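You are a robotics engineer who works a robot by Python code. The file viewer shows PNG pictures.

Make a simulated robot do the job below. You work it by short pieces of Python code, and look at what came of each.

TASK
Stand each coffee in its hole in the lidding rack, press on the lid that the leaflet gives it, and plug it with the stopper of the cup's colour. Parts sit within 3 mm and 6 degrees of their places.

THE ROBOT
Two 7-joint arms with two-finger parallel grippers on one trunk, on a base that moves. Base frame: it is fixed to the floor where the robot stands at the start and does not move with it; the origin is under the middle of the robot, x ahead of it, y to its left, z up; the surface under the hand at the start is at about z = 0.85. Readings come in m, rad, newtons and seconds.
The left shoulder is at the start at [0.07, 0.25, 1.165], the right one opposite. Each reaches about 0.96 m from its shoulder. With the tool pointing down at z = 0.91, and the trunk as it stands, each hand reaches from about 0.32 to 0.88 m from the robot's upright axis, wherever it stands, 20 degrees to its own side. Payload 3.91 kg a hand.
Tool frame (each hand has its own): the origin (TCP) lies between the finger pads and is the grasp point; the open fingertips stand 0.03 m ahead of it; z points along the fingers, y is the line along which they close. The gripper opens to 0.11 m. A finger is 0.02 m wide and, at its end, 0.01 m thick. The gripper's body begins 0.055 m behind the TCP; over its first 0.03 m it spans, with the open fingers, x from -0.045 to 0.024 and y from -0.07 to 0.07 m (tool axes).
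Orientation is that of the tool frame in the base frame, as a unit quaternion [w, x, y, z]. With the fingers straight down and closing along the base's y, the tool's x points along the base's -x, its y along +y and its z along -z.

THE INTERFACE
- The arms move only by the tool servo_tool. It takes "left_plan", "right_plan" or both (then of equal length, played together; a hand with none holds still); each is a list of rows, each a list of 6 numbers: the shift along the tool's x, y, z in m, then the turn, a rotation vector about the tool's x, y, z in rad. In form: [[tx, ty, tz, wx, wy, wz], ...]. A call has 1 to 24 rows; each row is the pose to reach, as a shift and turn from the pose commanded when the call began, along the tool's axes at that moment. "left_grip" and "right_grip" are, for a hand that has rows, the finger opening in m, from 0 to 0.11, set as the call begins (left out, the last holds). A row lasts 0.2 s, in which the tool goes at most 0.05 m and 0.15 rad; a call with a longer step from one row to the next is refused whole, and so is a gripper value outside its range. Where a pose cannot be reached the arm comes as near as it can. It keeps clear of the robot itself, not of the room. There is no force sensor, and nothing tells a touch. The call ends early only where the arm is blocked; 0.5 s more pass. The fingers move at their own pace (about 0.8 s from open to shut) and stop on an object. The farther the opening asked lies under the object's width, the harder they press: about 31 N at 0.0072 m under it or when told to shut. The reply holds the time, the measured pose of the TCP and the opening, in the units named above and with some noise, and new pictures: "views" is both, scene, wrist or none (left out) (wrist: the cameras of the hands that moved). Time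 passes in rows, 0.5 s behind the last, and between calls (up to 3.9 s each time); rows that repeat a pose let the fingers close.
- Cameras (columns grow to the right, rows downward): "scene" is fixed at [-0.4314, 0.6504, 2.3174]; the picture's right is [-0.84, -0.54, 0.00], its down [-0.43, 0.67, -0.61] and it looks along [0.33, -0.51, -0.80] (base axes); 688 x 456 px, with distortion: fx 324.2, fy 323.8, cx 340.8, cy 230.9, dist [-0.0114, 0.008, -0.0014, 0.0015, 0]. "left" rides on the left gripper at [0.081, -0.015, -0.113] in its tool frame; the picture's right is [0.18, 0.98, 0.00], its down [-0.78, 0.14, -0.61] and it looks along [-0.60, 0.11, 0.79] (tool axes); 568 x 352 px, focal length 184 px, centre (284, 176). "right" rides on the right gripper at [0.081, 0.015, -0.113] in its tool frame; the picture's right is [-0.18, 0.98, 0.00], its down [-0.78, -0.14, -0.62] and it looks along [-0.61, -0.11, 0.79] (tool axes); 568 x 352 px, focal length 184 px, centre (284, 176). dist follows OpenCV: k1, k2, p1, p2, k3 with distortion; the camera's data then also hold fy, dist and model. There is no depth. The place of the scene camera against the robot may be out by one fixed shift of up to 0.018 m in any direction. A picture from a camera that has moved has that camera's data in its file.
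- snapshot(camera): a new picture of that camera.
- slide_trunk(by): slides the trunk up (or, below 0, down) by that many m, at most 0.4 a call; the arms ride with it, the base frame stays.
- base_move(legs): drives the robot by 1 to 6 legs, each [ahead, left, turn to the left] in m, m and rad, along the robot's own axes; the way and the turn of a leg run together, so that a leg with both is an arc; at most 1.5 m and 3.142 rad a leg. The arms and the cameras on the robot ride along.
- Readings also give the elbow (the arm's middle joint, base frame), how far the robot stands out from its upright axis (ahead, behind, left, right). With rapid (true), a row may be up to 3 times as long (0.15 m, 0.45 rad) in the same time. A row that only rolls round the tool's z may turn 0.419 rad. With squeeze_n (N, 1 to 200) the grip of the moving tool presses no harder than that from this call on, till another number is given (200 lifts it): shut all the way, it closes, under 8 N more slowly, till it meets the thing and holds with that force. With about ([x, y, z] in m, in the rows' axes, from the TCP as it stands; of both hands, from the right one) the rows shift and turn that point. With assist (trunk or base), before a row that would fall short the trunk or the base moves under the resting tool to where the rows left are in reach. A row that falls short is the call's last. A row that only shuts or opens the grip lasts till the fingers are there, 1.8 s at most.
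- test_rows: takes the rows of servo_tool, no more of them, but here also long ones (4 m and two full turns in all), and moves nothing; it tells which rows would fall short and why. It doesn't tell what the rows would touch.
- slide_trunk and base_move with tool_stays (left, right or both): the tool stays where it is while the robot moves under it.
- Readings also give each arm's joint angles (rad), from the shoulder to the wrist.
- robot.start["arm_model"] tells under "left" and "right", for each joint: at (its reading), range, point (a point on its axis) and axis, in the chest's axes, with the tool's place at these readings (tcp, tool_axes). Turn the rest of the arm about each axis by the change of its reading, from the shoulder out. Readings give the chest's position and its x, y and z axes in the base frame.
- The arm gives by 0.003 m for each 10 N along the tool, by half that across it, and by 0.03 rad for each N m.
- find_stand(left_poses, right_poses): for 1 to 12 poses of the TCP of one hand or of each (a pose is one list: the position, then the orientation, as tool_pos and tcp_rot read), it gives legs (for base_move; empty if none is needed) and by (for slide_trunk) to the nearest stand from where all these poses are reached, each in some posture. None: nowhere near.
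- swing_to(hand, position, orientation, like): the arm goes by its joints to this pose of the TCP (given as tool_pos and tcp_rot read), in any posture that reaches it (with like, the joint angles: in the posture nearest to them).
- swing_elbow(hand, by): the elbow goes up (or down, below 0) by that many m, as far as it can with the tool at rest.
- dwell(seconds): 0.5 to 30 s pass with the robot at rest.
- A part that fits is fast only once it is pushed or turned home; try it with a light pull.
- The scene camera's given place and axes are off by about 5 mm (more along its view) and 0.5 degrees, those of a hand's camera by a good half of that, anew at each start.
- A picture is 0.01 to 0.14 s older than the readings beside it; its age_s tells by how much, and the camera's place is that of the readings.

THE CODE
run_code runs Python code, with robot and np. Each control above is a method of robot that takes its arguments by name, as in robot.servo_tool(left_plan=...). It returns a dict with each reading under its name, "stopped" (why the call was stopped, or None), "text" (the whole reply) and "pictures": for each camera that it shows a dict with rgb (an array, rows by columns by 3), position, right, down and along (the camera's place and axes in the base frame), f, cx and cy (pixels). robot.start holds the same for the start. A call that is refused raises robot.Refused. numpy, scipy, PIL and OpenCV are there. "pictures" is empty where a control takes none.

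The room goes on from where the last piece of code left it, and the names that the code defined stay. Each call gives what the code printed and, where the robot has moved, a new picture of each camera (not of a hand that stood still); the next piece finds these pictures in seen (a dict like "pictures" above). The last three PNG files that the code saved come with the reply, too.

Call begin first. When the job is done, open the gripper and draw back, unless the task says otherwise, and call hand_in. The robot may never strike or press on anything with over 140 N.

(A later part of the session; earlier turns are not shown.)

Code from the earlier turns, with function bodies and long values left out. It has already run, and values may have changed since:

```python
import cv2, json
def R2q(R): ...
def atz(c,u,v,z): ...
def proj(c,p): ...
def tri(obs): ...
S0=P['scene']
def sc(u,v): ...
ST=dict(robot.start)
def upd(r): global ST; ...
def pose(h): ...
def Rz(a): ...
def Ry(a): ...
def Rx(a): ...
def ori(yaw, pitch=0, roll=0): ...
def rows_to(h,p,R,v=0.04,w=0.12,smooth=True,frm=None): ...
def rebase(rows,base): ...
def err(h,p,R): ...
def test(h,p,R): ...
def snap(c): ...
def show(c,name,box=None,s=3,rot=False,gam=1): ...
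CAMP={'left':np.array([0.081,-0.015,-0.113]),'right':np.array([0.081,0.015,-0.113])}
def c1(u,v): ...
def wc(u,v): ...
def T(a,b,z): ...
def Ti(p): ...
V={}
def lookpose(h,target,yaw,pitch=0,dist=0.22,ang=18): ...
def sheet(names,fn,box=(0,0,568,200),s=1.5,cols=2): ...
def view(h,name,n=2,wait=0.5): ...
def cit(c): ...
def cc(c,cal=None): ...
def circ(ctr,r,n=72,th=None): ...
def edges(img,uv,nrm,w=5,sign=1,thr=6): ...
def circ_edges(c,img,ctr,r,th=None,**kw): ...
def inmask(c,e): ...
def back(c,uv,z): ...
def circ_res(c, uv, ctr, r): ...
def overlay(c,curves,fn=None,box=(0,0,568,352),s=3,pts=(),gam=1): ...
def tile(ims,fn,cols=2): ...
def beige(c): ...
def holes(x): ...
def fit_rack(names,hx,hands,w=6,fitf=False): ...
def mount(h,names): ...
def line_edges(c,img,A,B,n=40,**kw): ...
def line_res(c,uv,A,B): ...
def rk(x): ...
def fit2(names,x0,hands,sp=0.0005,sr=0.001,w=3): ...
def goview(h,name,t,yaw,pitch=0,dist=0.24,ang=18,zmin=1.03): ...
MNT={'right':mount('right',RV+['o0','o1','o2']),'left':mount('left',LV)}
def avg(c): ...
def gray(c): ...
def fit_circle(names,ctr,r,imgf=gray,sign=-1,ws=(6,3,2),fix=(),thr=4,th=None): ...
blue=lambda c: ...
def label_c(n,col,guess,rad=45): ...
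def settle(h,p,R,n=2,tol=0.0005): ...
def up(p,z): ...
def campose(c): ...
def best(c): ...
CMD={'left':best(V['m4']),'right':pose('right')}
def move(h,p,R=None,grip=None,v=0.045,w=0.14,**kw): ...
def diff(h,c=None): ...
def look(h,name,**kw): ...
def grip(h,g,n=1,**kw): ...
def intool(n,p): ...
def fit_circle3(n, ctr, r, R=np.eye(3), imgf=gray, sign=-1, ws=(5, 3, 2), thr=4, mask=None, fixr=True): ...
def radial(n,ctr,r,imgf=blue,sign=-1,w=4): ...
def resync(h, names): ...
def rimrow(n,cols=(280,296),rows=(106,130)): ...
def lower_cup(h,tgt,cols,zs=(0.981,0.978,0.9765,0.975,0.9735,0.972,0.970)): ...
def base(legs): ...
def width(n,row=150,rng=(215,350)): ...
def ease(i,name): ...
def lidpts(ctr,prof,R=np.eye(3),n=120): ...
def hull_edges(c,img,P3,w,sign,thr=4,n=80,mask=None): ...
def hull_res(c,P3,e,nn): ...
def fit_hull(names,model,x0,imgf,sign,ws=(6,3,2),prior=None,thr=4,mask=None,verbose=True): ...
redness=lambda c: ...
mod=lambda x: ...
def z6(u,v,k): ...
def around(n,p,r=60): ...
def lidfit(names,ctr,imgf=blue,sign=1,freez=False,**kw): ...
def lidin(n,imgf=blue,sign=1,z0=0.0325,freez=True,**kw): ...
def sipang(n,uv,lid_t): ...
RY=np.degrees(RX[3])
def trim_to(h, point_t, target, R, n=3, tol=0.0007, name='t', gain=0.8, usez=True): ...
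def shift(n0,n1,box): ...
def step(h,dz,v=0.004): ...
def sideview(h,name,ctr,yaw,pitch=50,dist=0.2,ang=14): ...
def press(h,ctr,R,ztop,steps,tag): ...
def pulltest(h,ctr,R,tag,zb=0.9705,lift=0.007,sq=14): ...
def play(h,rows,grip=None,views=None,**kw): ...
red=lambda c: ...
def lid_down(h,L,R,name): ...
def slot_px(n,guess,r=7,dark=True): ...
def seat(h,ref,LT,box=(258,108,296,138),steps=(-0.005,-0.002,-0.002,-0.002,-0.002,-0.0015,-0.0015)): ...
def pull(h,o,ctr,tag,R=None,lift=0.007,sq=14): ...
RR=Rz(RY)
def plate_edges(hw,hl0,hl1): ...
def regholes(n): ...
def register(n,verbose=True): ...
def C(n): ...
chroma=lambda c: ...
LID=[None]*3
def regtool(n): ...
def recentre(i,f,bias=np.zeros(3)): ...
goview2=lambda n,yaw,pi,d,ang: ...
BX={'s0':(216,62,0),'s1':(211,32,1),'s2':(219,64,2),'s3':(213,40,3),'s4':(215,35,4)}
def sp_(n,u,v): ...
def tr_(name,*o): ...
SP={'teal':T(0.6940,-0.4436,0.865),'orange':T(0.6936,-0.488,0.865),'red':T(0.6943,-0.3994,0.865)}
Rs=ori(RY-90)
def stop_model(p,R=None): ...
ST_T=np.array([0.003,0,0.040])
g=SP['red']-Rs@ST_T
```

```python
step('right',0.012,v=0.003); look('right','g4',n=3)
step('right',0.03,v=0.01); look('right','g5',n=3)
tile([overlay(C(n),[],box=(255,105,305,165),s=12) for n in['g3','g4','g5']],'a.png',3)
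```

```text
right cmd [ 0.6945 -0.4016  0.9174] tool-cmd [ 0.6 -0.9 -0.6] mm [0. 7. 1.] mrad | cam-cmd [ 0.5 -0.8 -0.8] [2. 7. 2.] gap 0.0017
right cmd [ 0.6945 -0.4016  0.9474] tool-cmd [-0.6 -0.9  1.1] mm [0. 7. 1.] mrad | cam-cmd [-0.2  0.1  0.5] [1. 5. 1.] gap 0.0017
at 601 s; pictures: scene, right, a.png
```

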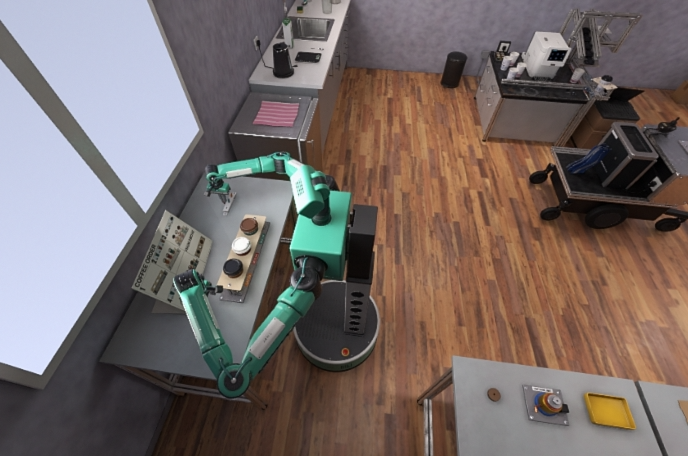

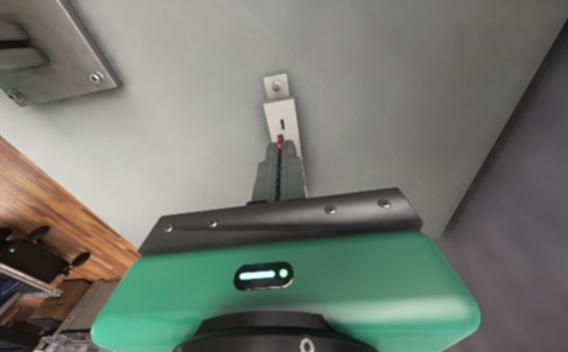

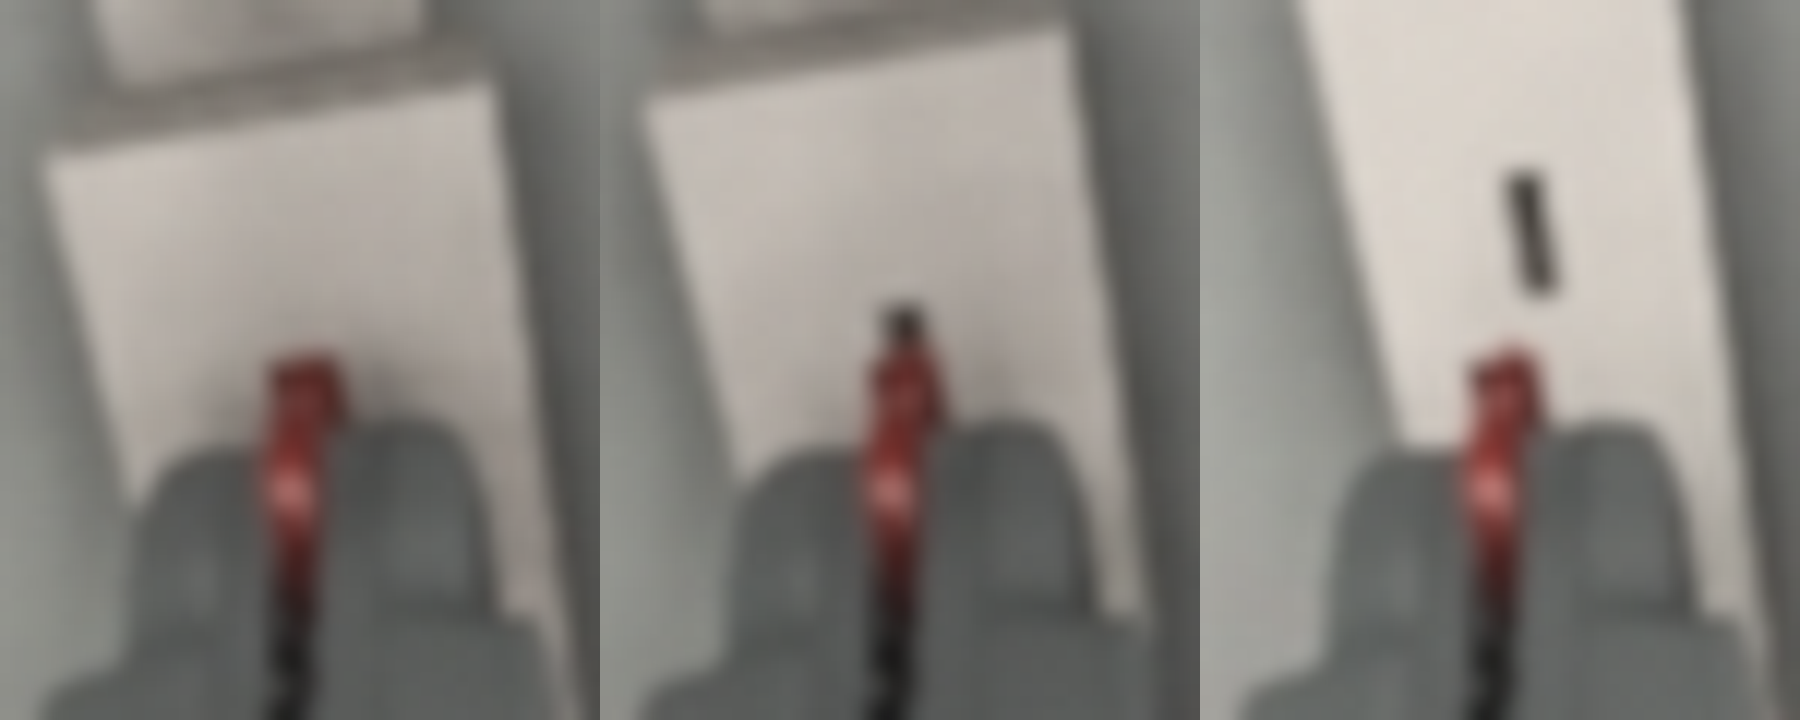

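```python
ZL=0.9897
SL=[]
for i in range(3):
    n='L%d'%i; guess=proj(C(n),up(LID[i],ZL)+RR@[-0.0368,0,0])[0]; uv=slot_px(n,guess,r=4); p=atz(C(n),*uv,ZL); d=RR.T@(p-LID[i]); SL.append(p)
    print(i,guess,uv,Ti(p),'r',np.hypot(*d[:2]).round(4),'ang',np.degrees(np.arctan2(-d[1],-d[0])).round(1))
move('right',up(CMD['right'][0],1.09))
hov=SL[1]+[0,0,0.035]-Rs@ST_T; print(test('right',hov,Rs))
move('right',up(hov,1.09),Rs); move('right',hov,Rs,v=0.02); look('right','h0',n=3); register('h0')
p=T(0.46,0.165,1.06);R=ori(22,30); s=test('left',p,R); print(s)
if 'every' in s:
    move('left',p,R); look('left','e0',n=4)
    tile([overlay(C('h0'),[],box=(245,90,315,165),s=10),overlay(C('e0'),[],box=around('e0',SL[1]+[0,0,0.02],45),s=8)],'a.png',2)
```

```text
0 [273.9719  97.2464] [272.5524  97.5125] [0.4428 0.0455 0.9897] r 0.0368 ang 2.1
1 [272.4013  95.3153] [271.9429  96.6678] [ 0.4423 -0.0816  0.9897] r 0.0357 ang 1.1
2 [274.851   95.2019] [273.9328  95.6045] [ 0.4399 -0.2086  0.9897] r 0.0366 ang 1.4
every row is in reach
right cmd [ 0.4423 -0.0846  1.0647] tool-cmd [-1.  -1.7  1.5] mm [2. 8. 1.] mrad | cam-cmd [-0.1 -2.5  2.4] [0. 7. 0.] gap 0.0017
h0 reg [ 0.7 -0.2  2.2] [ 0.3 -0.2  2. ] [(53, np.float64(0.08)), (42, np.float64(0.12))]
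every row is in reach
left cmd [0.46  0.165 1.06 ] tool-cmd [-1.6 -2.6 -0.1] mm [-3.  1. -6.] mrad | cam-cmd [-0.6 -1.9  0.4] [-2.  1. -5.] gap 0.1065
at 610 s; pictures: scene, right, left, a.png
```

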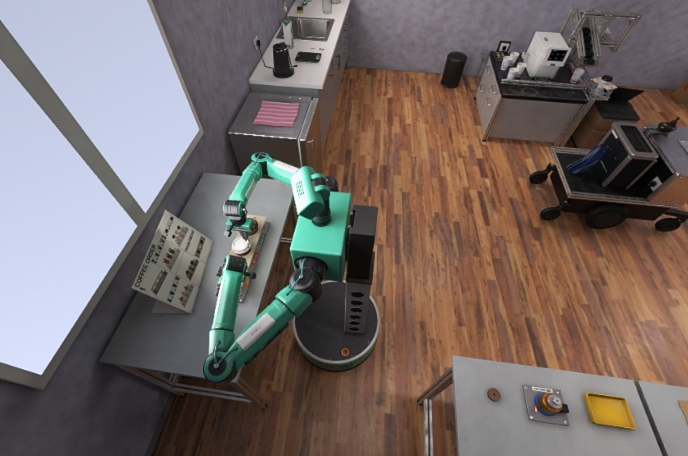

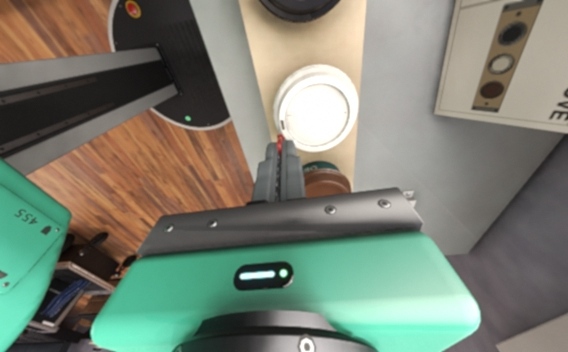

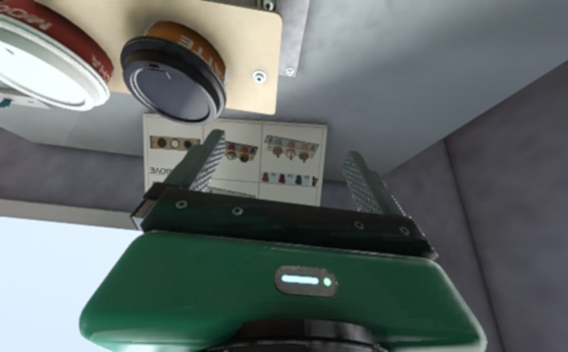

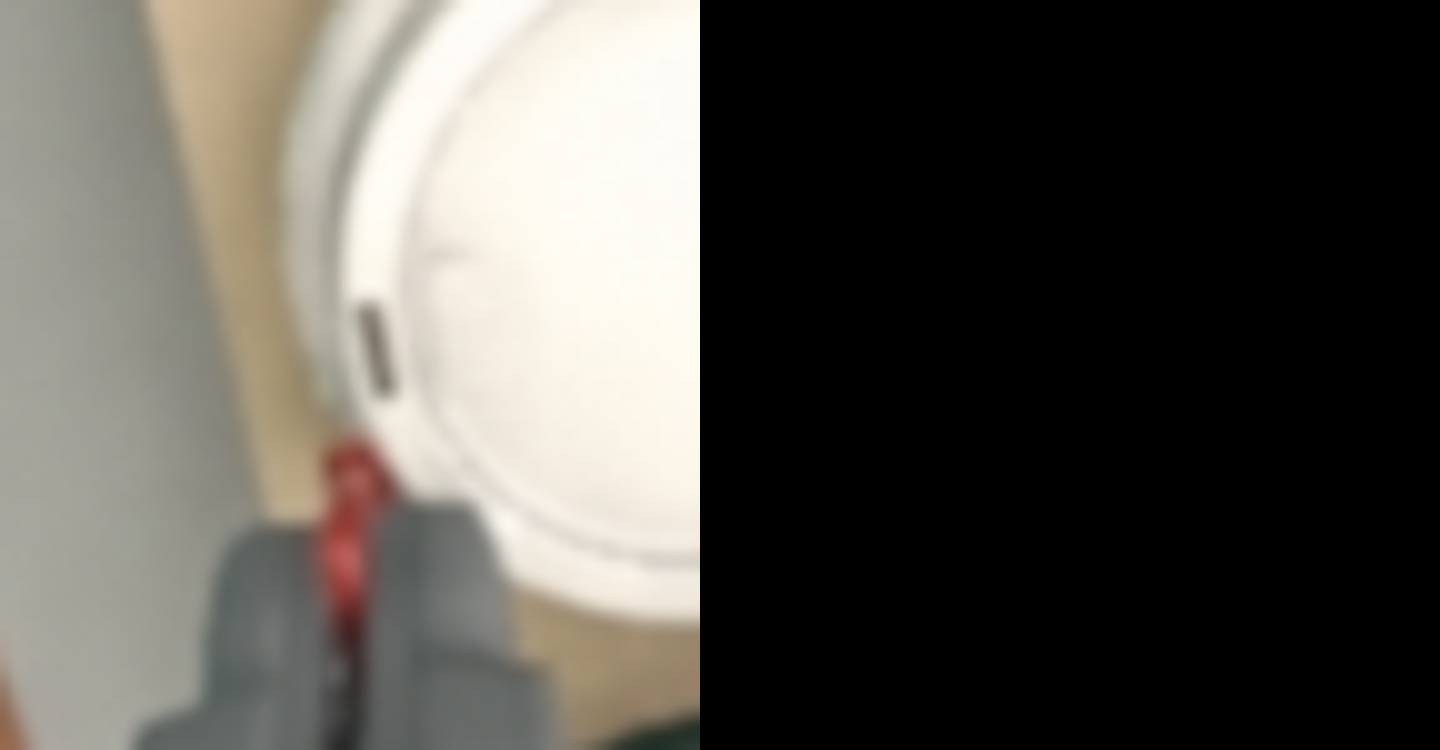

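```python
def camat(h,p,R):
    M=R@MNT[h][1]; return dict(position=p+R@MNT[h][0],right=M[:,0],down=M[:,1],along=M[:,2],f=183.5,cx=283.5,cy=175.5,h=h)
tgt=SL[1]+[0,0,0.012]
for cam,yaw,pi in[((0.30,0.05,1.09),20,40),((0.31,0.04,1.08),25,42),((0.32,0.03,1.07),25,45),((0.29,0.02,1.10),25,35),((0.33,0.05,1.07),15,45),((0.30,0.0,1.09),35,40)]:
    R=ori(yaw,pi); p=T(*cam)-R@CAMP['left']; print(cam,yaw,pi,Ti(p),proj(camat('left',p,R),tgt),test('left',p,R)[:200])
```

```text
(0.3, 0.05, 1.09) 20 40 [0.4355 0.0532 1.0555] [[131.2282  89.6114]] every row is in reach
(0.31, 0.04, 1.08) 25 42 [0.4458 0.055  1.0502] [[102.0205  73.521 ]] every row is in reach
(0.32, 0.03, 1.07) 25 45 [0.4572 0.045  1.0474] [[99.4077 66.4543]] every row is in reach
(0.29, 0.02, 1.1) 25 35 [0.4212 0.035  1.0539] [[156.1873 102.1535]] every row is in reach
(0.33, 0.05, 1.07) 15 45 [0.4677 0.041  1.0474] [[115.6062  78.1146]] every row is in reach
(0.3, 0.0, 1.09) 35 40 [0.43   0.0382 1.0555] [[126.1004  67.997 ]] every row is in reach
at 610 s; pictures: scene
```

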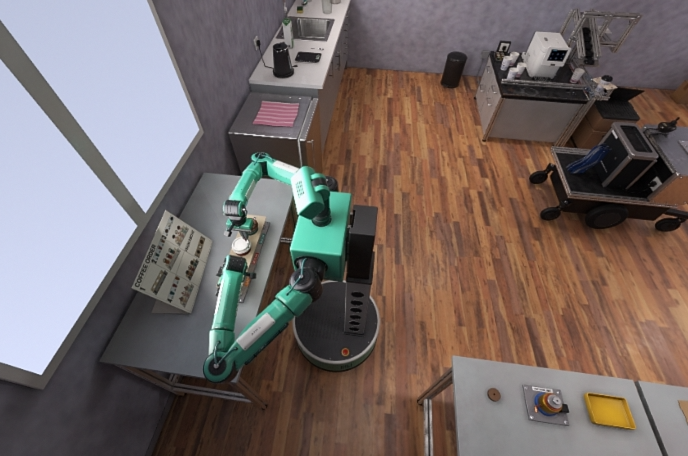

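```python
def watch(i,name):
    R=ori(22,43); cam=SL[i]+T(-0.160,0.168,0.085); p=cam-R@CAMP['left']; s=test('left',p,R); print(Ti(p),s[:200])
    assert 'every' in s
    move('left',p,R,grip=0.004,squeeze_n=200); return look('left',name,n=4)
watch(1,'e0')
def ebox(n,i,r=32): 
    return around(n,SL[i]+[0,0,0.018],r)
print(ebox('e0',1))
overlay(C('e0'),[],'a.png',box=ebox('e0',1),s=14);
```

```text
[0.4192 0.0942 1.0473] left hand would fall short: row 1 (row 1: joint 4 at its end (1 is at the shoulder); short by 0.056 m and 0.175 rad; the last pose is in reach with the trunk moved by -0.15 m; with assist the robot lo
Traceback (most recent call last):
  File "code85", line 6, in <module>
    watch(1,'e0')
    ~~~~~^^^^^^^^
  File "code85", line 4, in watch
    assert 'every' in s
           ^^^^^^^^^^^^
AssertionError
at 610 s; pictures: scene
```

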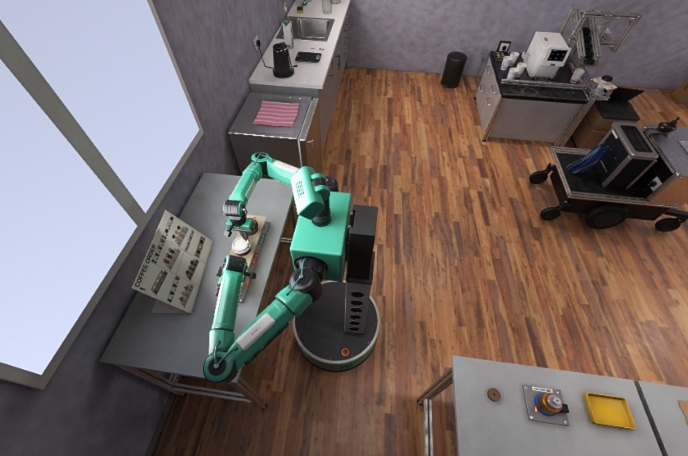

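```python
print('table behind',Ti(atz(S0,453,357,0.85)),'cabinet',Ti(atz(S0,300,139,0.9)), 'base',Ti([*ST['robot x, y, heading'][:2],0]))
move('right',up(CMD['right'][0],1.12)); move('left',T(0.48,0.28,1.12),ori(25,10))
base([[-0.07,-0.10,0]]); r=upd(robot.slide_trunk(by=0.05))
for h in('left','right'):
    c=view(h,'t'); CMD[h]=best(c); print(Ti(CMD[h][0]))
print(robot.find_stand(right_poses=[list(map(float,np.r_[SP['orange']-Rs@ST_T,R2q(Rs)])),list(map(float,np.r_[SL[0]-Rs@ST_T,R2q(Rs)]))])['text'])
move('right',up(hov,1.12),Rs); move('right',hov,Rs,v=0.02); look('right','h0',n=3); resync('right',['h0'])
watch(1,'e0')
def ebox(n,i,r=32): return around(n,SL[i]+[0,0,0.018],r)
print(ebox('e0',1))
overlay(C('e0'),[],'a.png',box=ebox('e0',1),s=14);
```

```text
table behind [-0.5503  0.2922  0.85  ] cabinet [ 0.4128 -1.066   0.9   ] base [-0.0043 -0.0381  0.    ]
[-0.0102, -0.1626, 0.42]
[0.4099 0.1779 1.1691]
[ 0.3731 -0.1874  1.1712]
legs: [[0.15, 0.0, 0.0]]
by: 0.0
right cmd [ 0.4423 -0.0846  1.0647] tool-cmd [-0.   0.2 -0.9] mm [-3.  1. -5.] mrad | cam-cmd [-0.3 -0.   2. ] [-2.  0. -2.] gap 0.0017
resync [-0.1498  0.0943  0.5614]
[0.4192 0.0942 1.0473] every row is in reach
left cmd [0.4192 0.0942 1.0473] tool-cmd [-0.3 -0.9  1.3] mm [-1.  1.  3.] mrad | cam-cmd [-0.3 -1.4  1.7] [1. 1. 4.] gap 0.0033
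(56, 70, 120, 134)
at 622 s; pictures: scene, left, a.png
```

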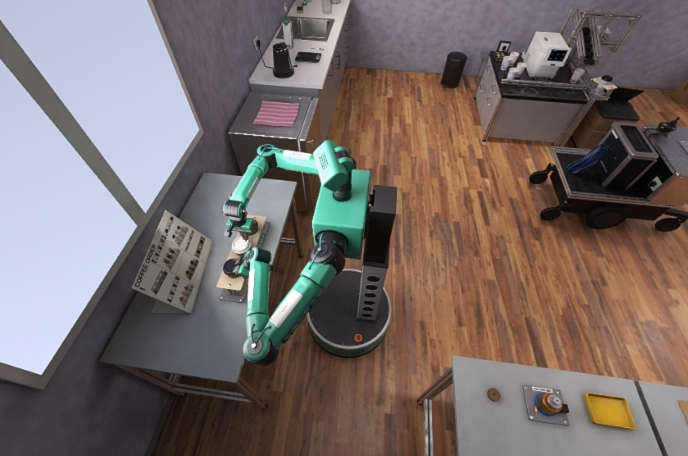

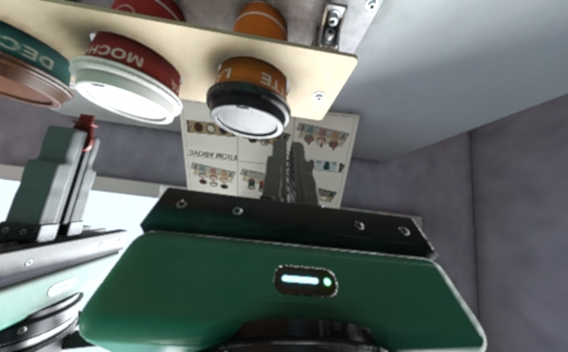

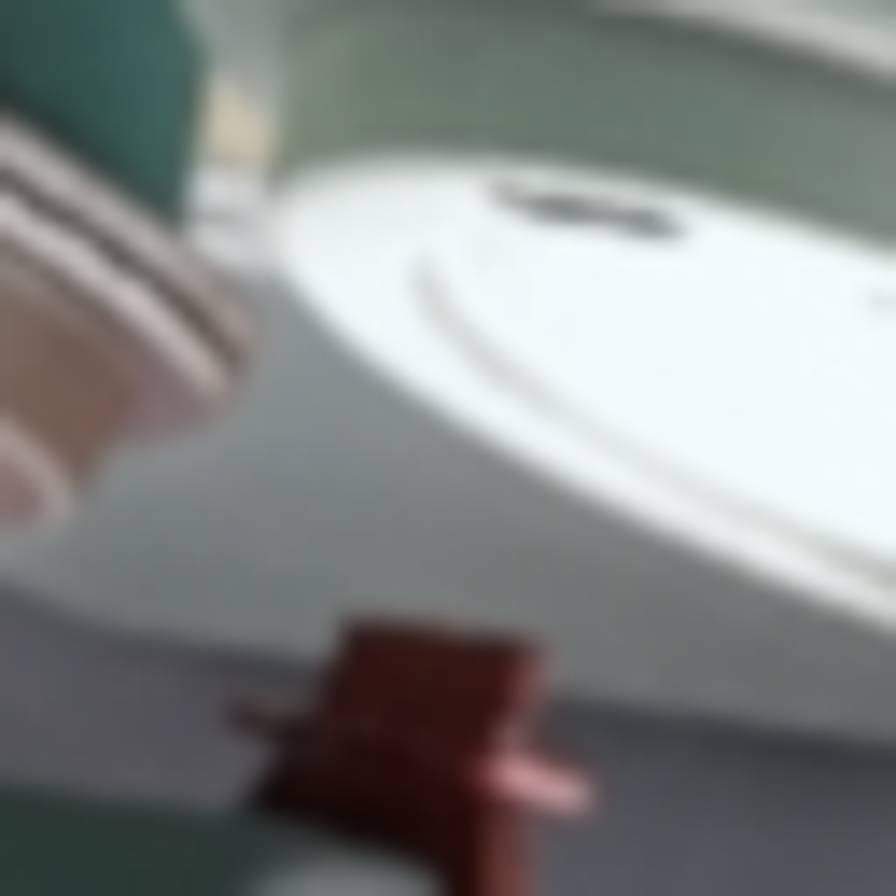

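```python
move('right',SL[1]+[0,0,0.020]-Rs@ST_T,Rs,v=0.008); look('right','h1',n=4); view('left','e1',n=4,wait=0)
move('right',SL[1]+[0,0,0.012]-Rs@ST_T,Rs,v=0.004); look('right','h2',n=4); view('left','e2',n=4,wait=0)
EB=(70,72,120,122); HB=(258,115,303,160)
def grid(n,box,s,gam=.6,curves=(),pts=()):
    im=overlay(C(n),curves,box=box,s=s,gam=gam,pts=pts).copy()
    for u in range(-(-box[0]//5)*5,box[2],5):
        x=int((u+.5-box[0])*s); cv2.line(im,(x,0),(x,8),(255,255,0),1); cv2.putText(im,str(u),(x-12,22),0,0.42,(255,255,0),1)
    for v in range(-(-box[1]//5)*5,box[3],5):
        y=int((v+.5-box[1])*s); cv2.line(im,(0,y),(8,y),(255,255,0),1); cv2.putText(im,str(v),(10,y+4),0,0.42,(255,255,0),1)
    return im
tile([grid('h1',HB,16,1),grid('e1',EB,14.4),grid('h2',HB,16,1),grid('e2',EB,14.4)],'a.png',2)
```

```text
right cmd [ 0.4423 -0.0846  1.0497] tool-cmd [ 0.5 -0.8 -2. ] mm [-2. -1.  5.] mrad | cam-cmd [ 1.9  0.6 -1.2] [-1.  2.  6.] gap 0.0017
right cmd [ 0.4423 -0.0846  1.0417] tool-cmd [-0.4  0.1 -1.4] mm [-2. -1.  8.] mrad | cam-cmd [-0.3  0.3 -1.3] [-3.  2.  6.] gap 0.0017
at 625 s; pictures: scene, right, a.png
```

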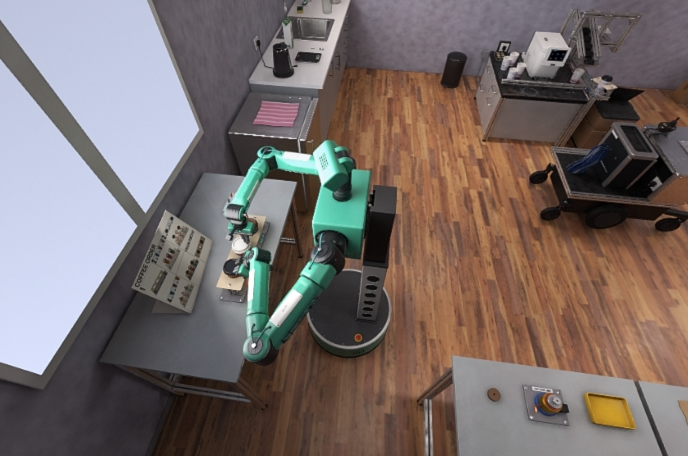

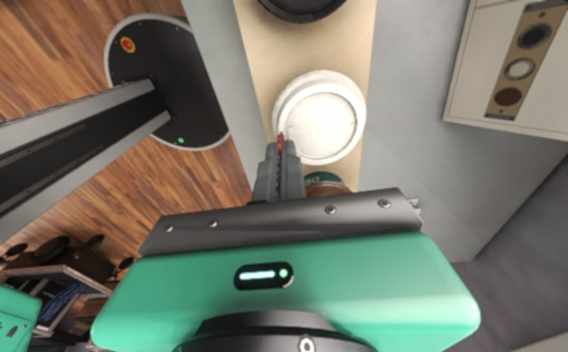

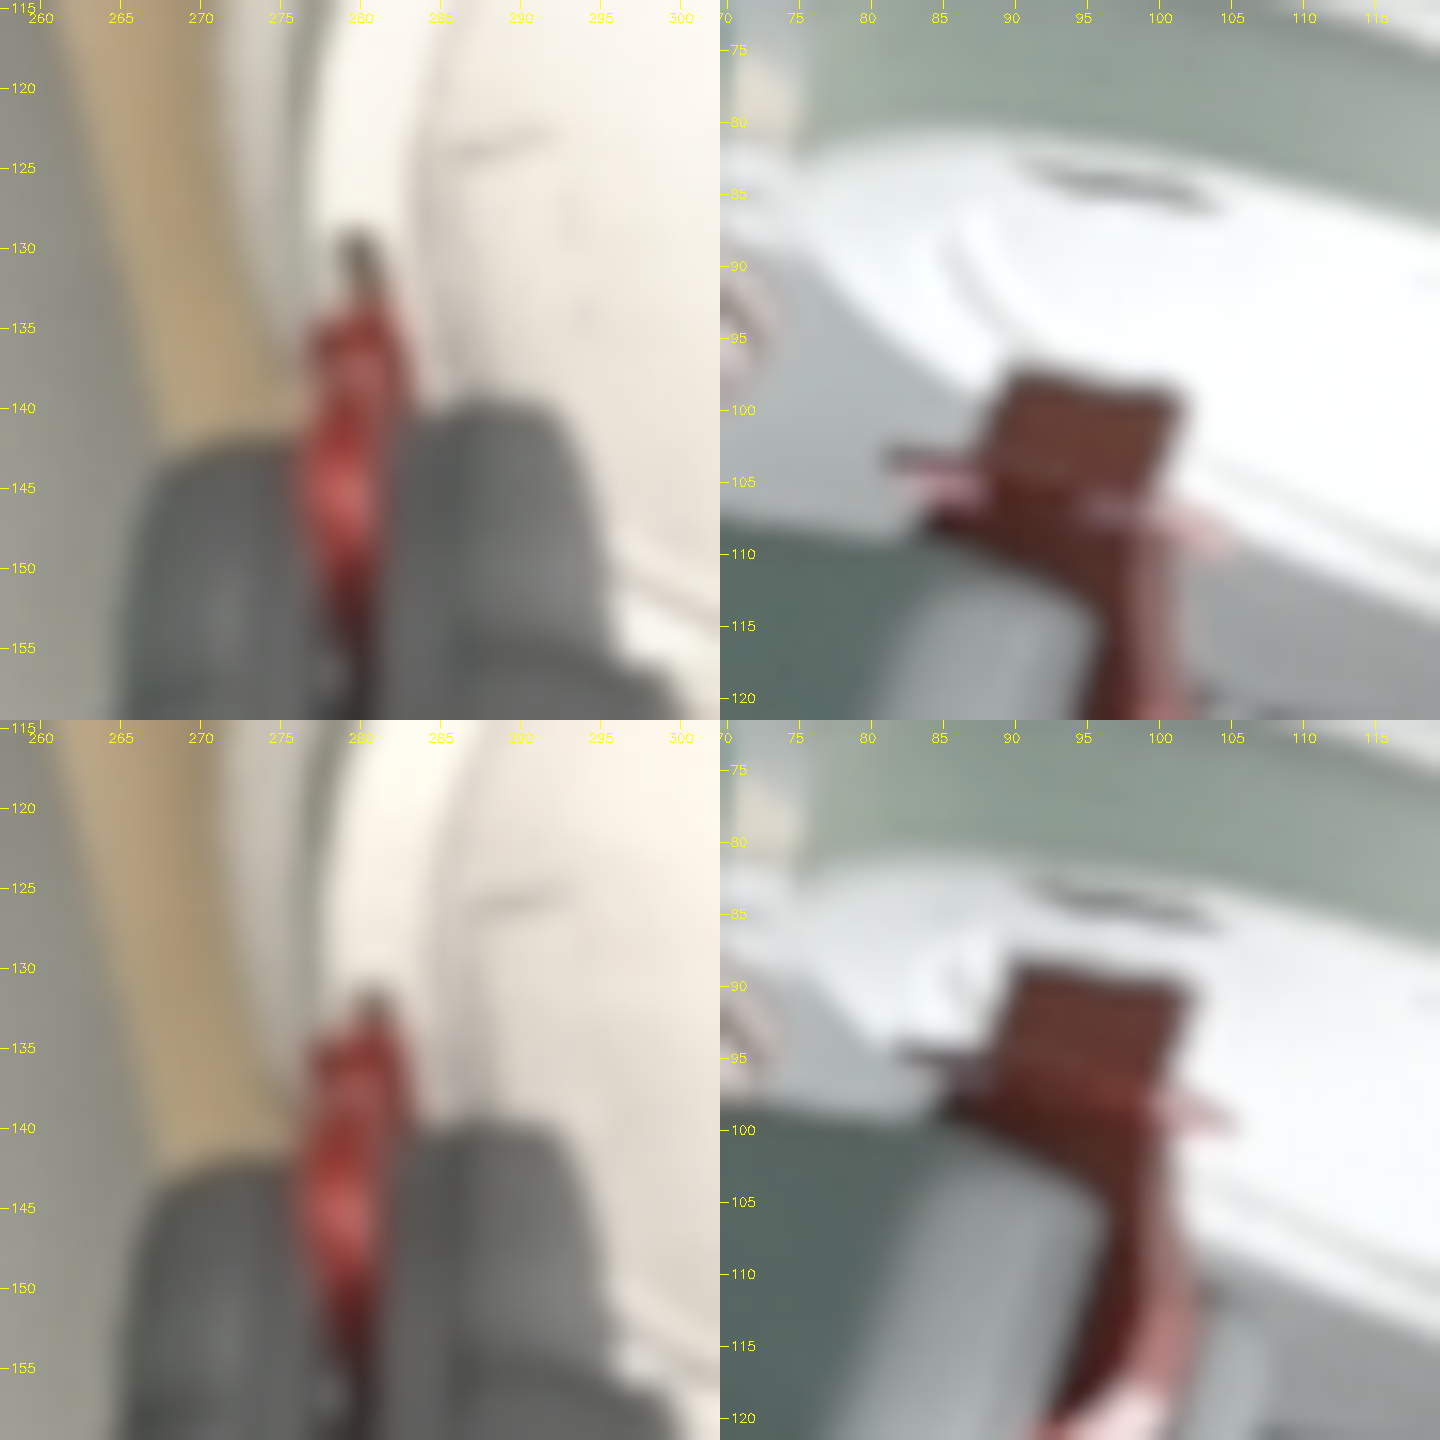

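```python
def jac(n,p):
    c=C(n); u0=proj(c,p)[0]; return np.array([(proj(c,p+T(*d)*0.001)[0]-u0) for d in np.eye(3)]).T
Je=jac('e2',SL[1]); Jh=jac('h2',SL[1]+T(0,0.0055,0)); print(Je,Jh)
def solve(de,dh,wv=0.5):
    A=np.vstack([Je,Jh*[[1],[wv]]]); b=np.r_[de,dh[0],dh[1]*wv]; x=np.linalg.lstsq(A,b,rcond=None)[0]; print('plug-slot mm',x.round(2),'res',(A@x-b).round(2)); return x
solve(np.array([96.05,88.6])-[97.15,84.4],np.array([280.6,132.8])-[280.8,131.2])
for n in('g5','h0','h2'):
    print(n); print(V[n]['rgb'][129:138,275:286,1])
```

```text
[[ 1.0646  1.1951 -0.3363]
 [ 0.7419  0.1835  1.0242]] [[ 1.032  -0.197  -0.0227]
 [-0.1687 -0.9638  0.4614]]
plug-slot mm [-0.05  0.28  4.09] res [ 0.   -0.   -0.    0.01]
g5
[[207 205 202 200 200 197 179 151 139 158 187]
 [207 204 201 201 199 200 196 187 184 190 199]
 [206 204 202 200 200 199 200 199 200 200 201]
 [206 204 203 202 199 193 194 198 199 199 199]
 [206 204 202 196 184 169 167 181 192 198 199]
 [204 198 184 167 147 122 117 139 171 193 197]
 [202 188 151 114  92  72  67  97 149 186 197]
 [202 186 131  76  59  54  51  75 133 181 196]
 [201 187 138  83  68  67  59  66 121 176 194]]
h0
[[151 155 160 159 162 181 183 145 118 161 213]
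 [151 151 155 153 155 173 188 166 147 176 218]
 [152 150 148 147 147 163 190 201 201 213 231]
 [154 150 147 141 139 148 179 216 234 238 237]
 [157 154 146 135 126 125 152 198 231 242 240]
 [161 154 136 118 103  96 111 158 209 236 241]
 [164 150 119  90  78  72  78 121 182 227 239]
 [168 152 110  74  70  72  74  97 155 210 233]
 [171 155 115  85  83  90  88  85 123 183 220]]
h2
[[176 166 165 197 224 234 235 232 226 211 199]
 [172 164 162 192 217 223 223 225 224 210 196]
 [170 164 162 185 200 191 185 200 216 209 196]
 [168 164 162 178 178 150 135 164 200 207 195]
 [165 162 158 164 156 122 103 136 184 202 194]
 [162 156 142 134 124  97  83 114 162 189 188]
 [157 146 116  94  85  69  64  90 140 176 181]
 [150 140 102  70  65  64  62  75 123 168 178]
 [140 133 104  77  77  80  74  73 113 162 176]]
at 625 s; pictures: none, as the robot has not moved
```

```python
def both(tag):
    look('right','h'+tag,n=3); view('left','e'+tag,n=3,wait=0)
step('right',-0.0025,v=0.0015); both('3')
step('right',-0.0025,v=0.0015); both('4')
tile([grid('h3',HB,16,1),grid('e3',EB,14.4),grid('h4',HB,16,1),grid('e4',EB,14.4)],'a.png',2)
```

```text
right cmd [ 0.4423 -0.0846  1.0392] tool-cmd [-0.6 -0.7 -0.7] mm [-2. -1.  8.] mrad | cam-cmd [ 0.5 -0.2  0.2] [-2. -0.  7.] gap 0.0017
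right cmd [ 0.4423 -0.0846  1.0367] tool-cmd [-1.6 -0.8 -0.7] mm [-2. -1.  8.] mrad | cam-cmd [-0.7 -0.2  1.2] [-3.  2.  5.] gap 0.0017
at 628 s; pictures: scene, right, a.png
```

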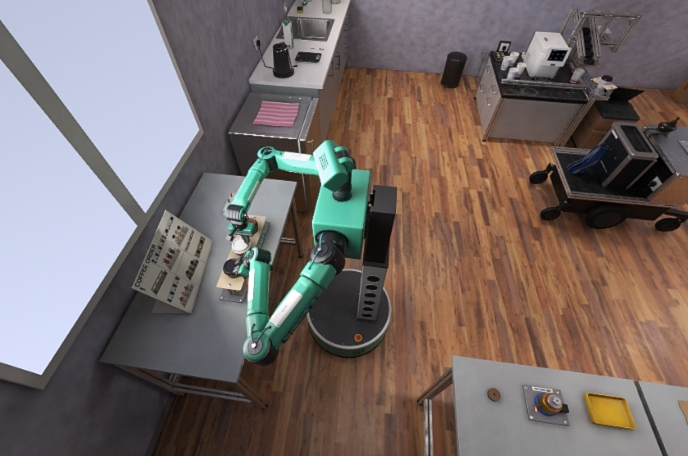

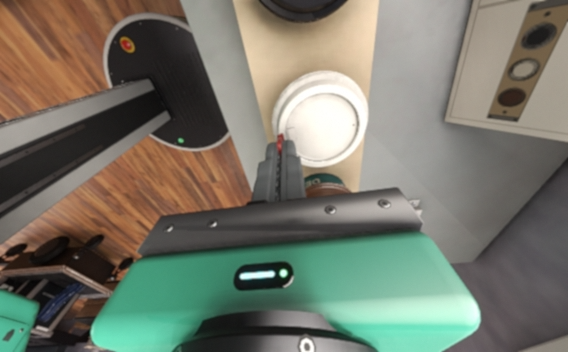

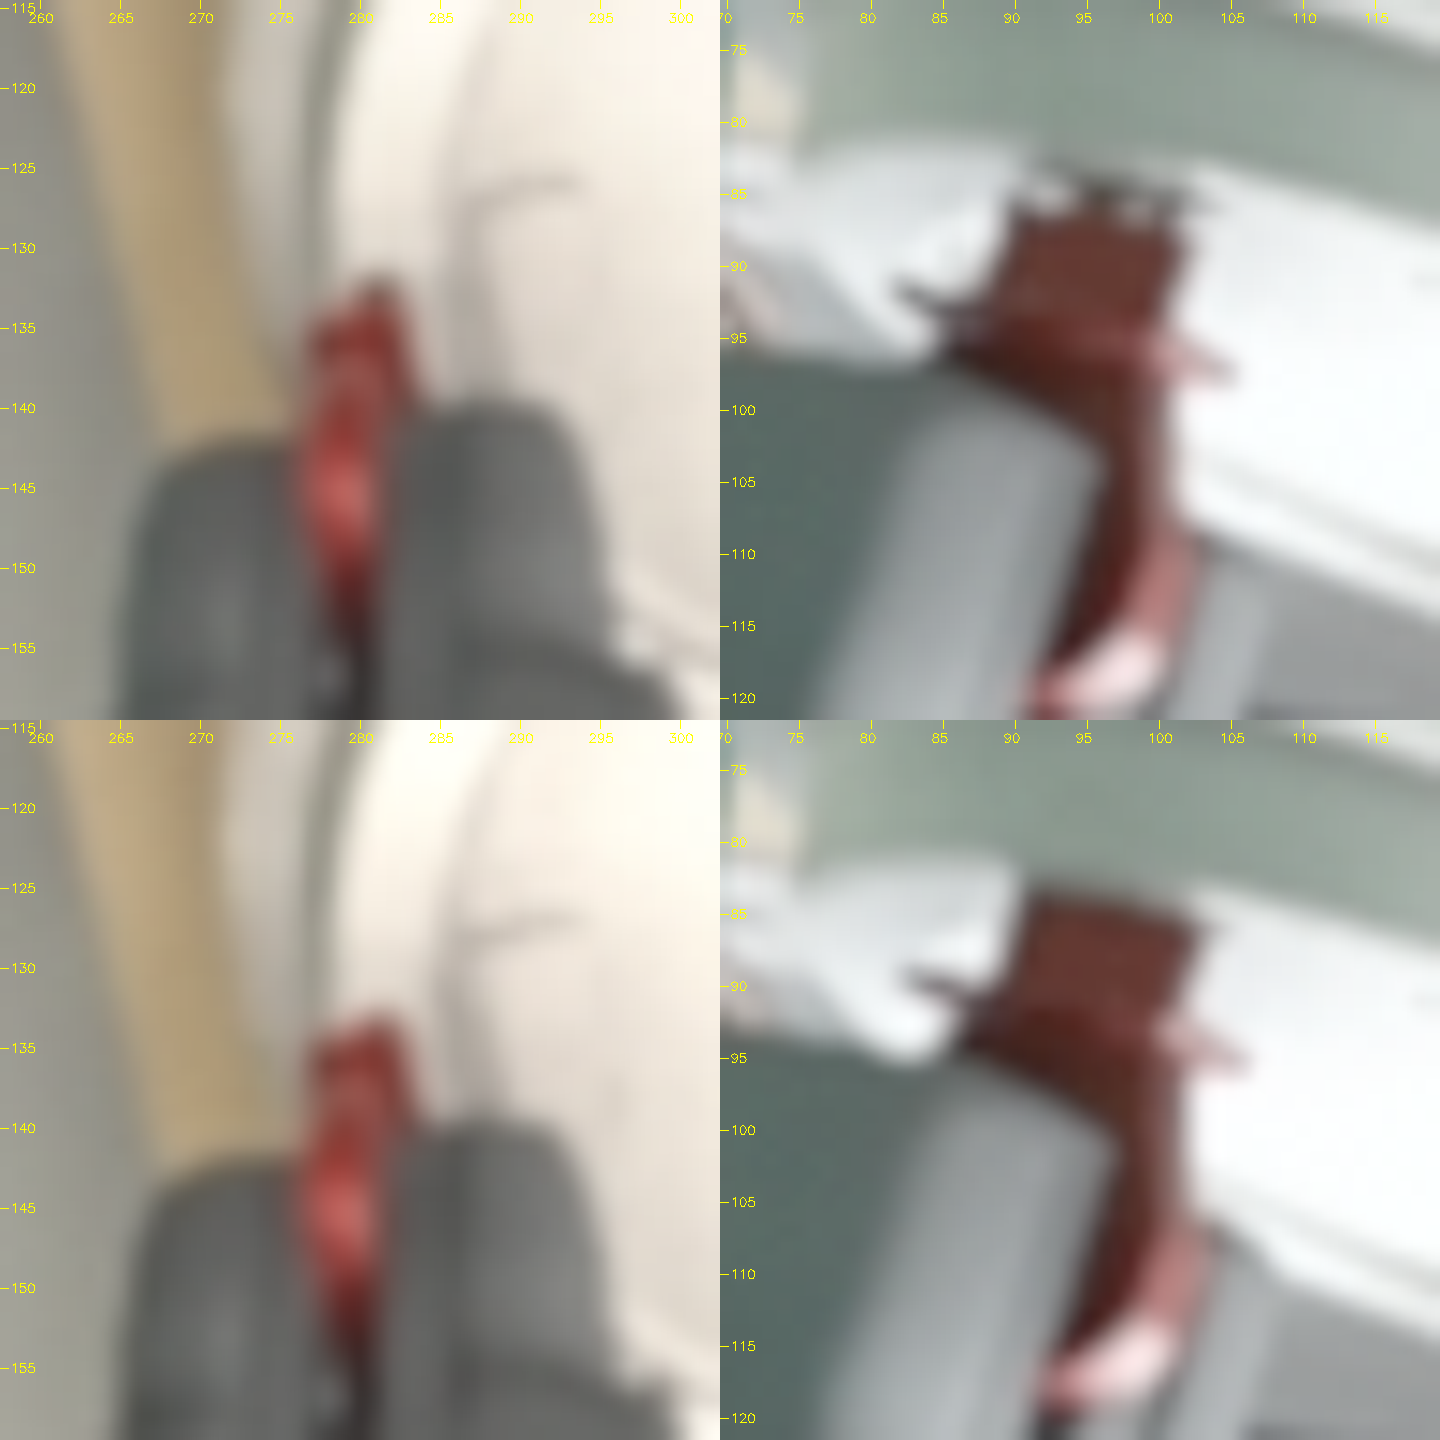

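```python
def nudge(a,b,z,v=0.0015): return move('right',CMD['right'][0]+T(a,b,z)/1000,v=v)
nudge(0.3,0,-2); both('5')
nudge(0,0,-2); both('6')
tile([grid('h5',HB,16,1),grid('e5',EB,14.4),grid('h6',HB,16,1),grid('e6',EB,14.4)],'a.png',2)
```

```text
right cmd [ 0.4426 -0.0846  1.0347] tool-cmd [-1.3 -0.9 -1.6] mm [-2. -1.  5.] mrad | cam-cmd [-1.4 -0.  -0.1] [-2. -0.  5.] gap 0.0017
right cmd [ 0.4426 -0.0846  1.0327] tool-cmd [-2.6 -0.7 -0.2] mm [-2. -1.  5.] mrad | cam-cmd [-0.7 -0.9 -0.1] [-2.  2.  5.] gap 0.0017
at 631 s; pictures: scene, right, a.png
```

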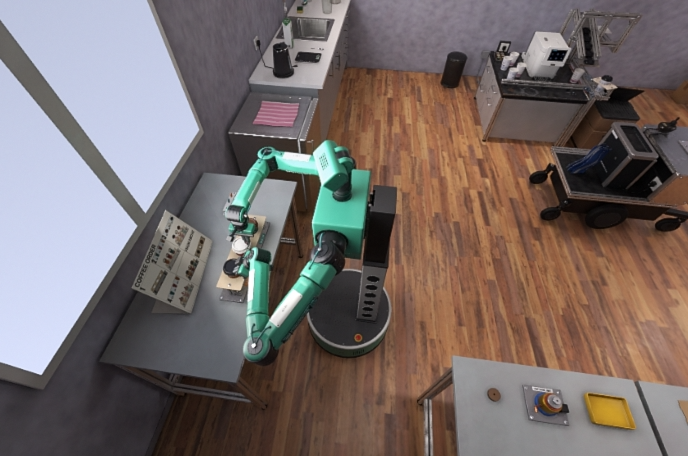

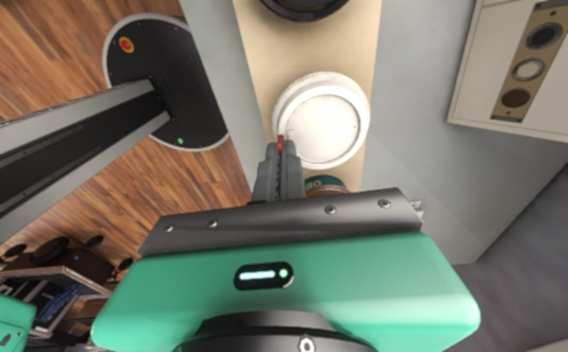

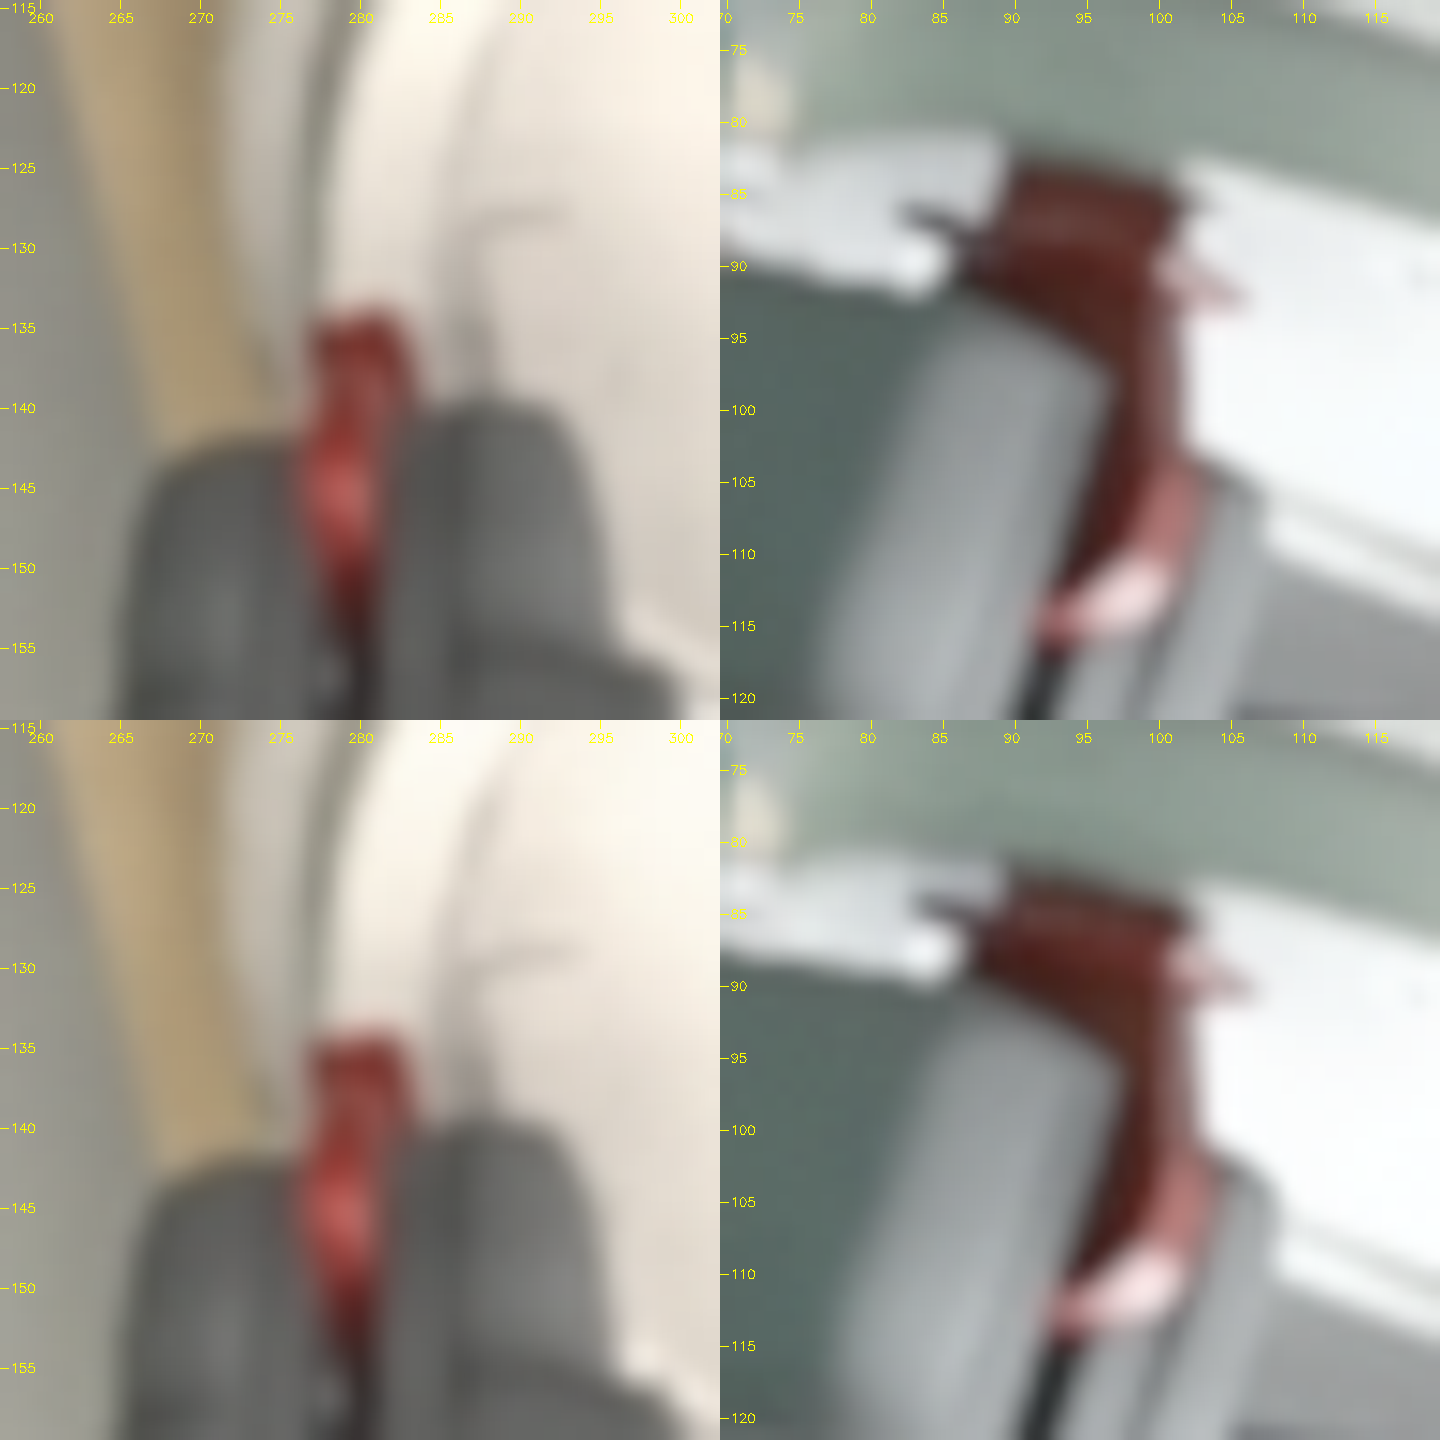

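```python
def push(ref,fb,lb,steps,tag):
    tot=0
    for k,dz in enumerate(steps):
        nudge(0,0,dz); tot+=dz; both(tag+str(k))
        f=shift(ref,'e'+tag+str(k),fb); l=shift(ref,'e'+tag+str(k),lb)
        print('   cmd',tot,'finger px',f.round(2),'lid px',l.round(2))
        if np.hypot(*l[:2])>1.5: break
    return 'e'+tag+str(k)
last=push('e6',(78,98,100,125),(150,85,185,125),[-2,-2,-1.5,-1.5],'p')
tile([grid('ep1',EB,14.4),grid(last,EB,14.4)],'a.png',2)
```

```text
right cmd [ 0.4426 -0.0846  1.0307] tool-cmd [-0.8 -0.9 -1.7] mm [-3.  1.  5.] mrad | cam-cmd [-0.3  0.1 -0.4] [-3.  0.  6.] gap 0.0017
   cmd -2 finger px [ 3.05 -2.52  0.98] lid px [ 0.72 -0.    0.99]
right cmd [ 0.4426 -0.0846  1.0287] tool-cmd [-1.8 -0.7  0.7] mm [ 1. -2.  8.] mrad | cam-cmd [-0.4 -0.3  2.2] [-2.  1.  5.] gap 0.0017
   cmd -4 finger px [ 1.79 -3.02  0.99] lid px [ 0.18 -0.12  0.99]
right cmd [ 0.4426 -0.0846  1.0272] tool-cmd [-1.2 -0.5  1.8] mm [-2. -1.  8.] mrad | cam-cmd [-0.6  0.2  3.7] [-3.  1.  5.] gap 0.0017
   cmd -5.5 finger px [ 2.14 -2.28  0.98] lid px [ 0.68 -0.08  0.99]
right cmd [ 0.4426 -0.0846  1.0257] tool-cmd [-0.8 -0.1  4.1] mm [-2. -1.  8.] mrad | cam-cmd [0.1 1.5 2.8] [-2.  2.  6.] gap 0.0017
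   cmd -7.0 finger px [ 3.07 -2.66  0.99] lid px [ 0.74 -0.12  0.99]
at 636 s; pictures: scene, right, a.png
```

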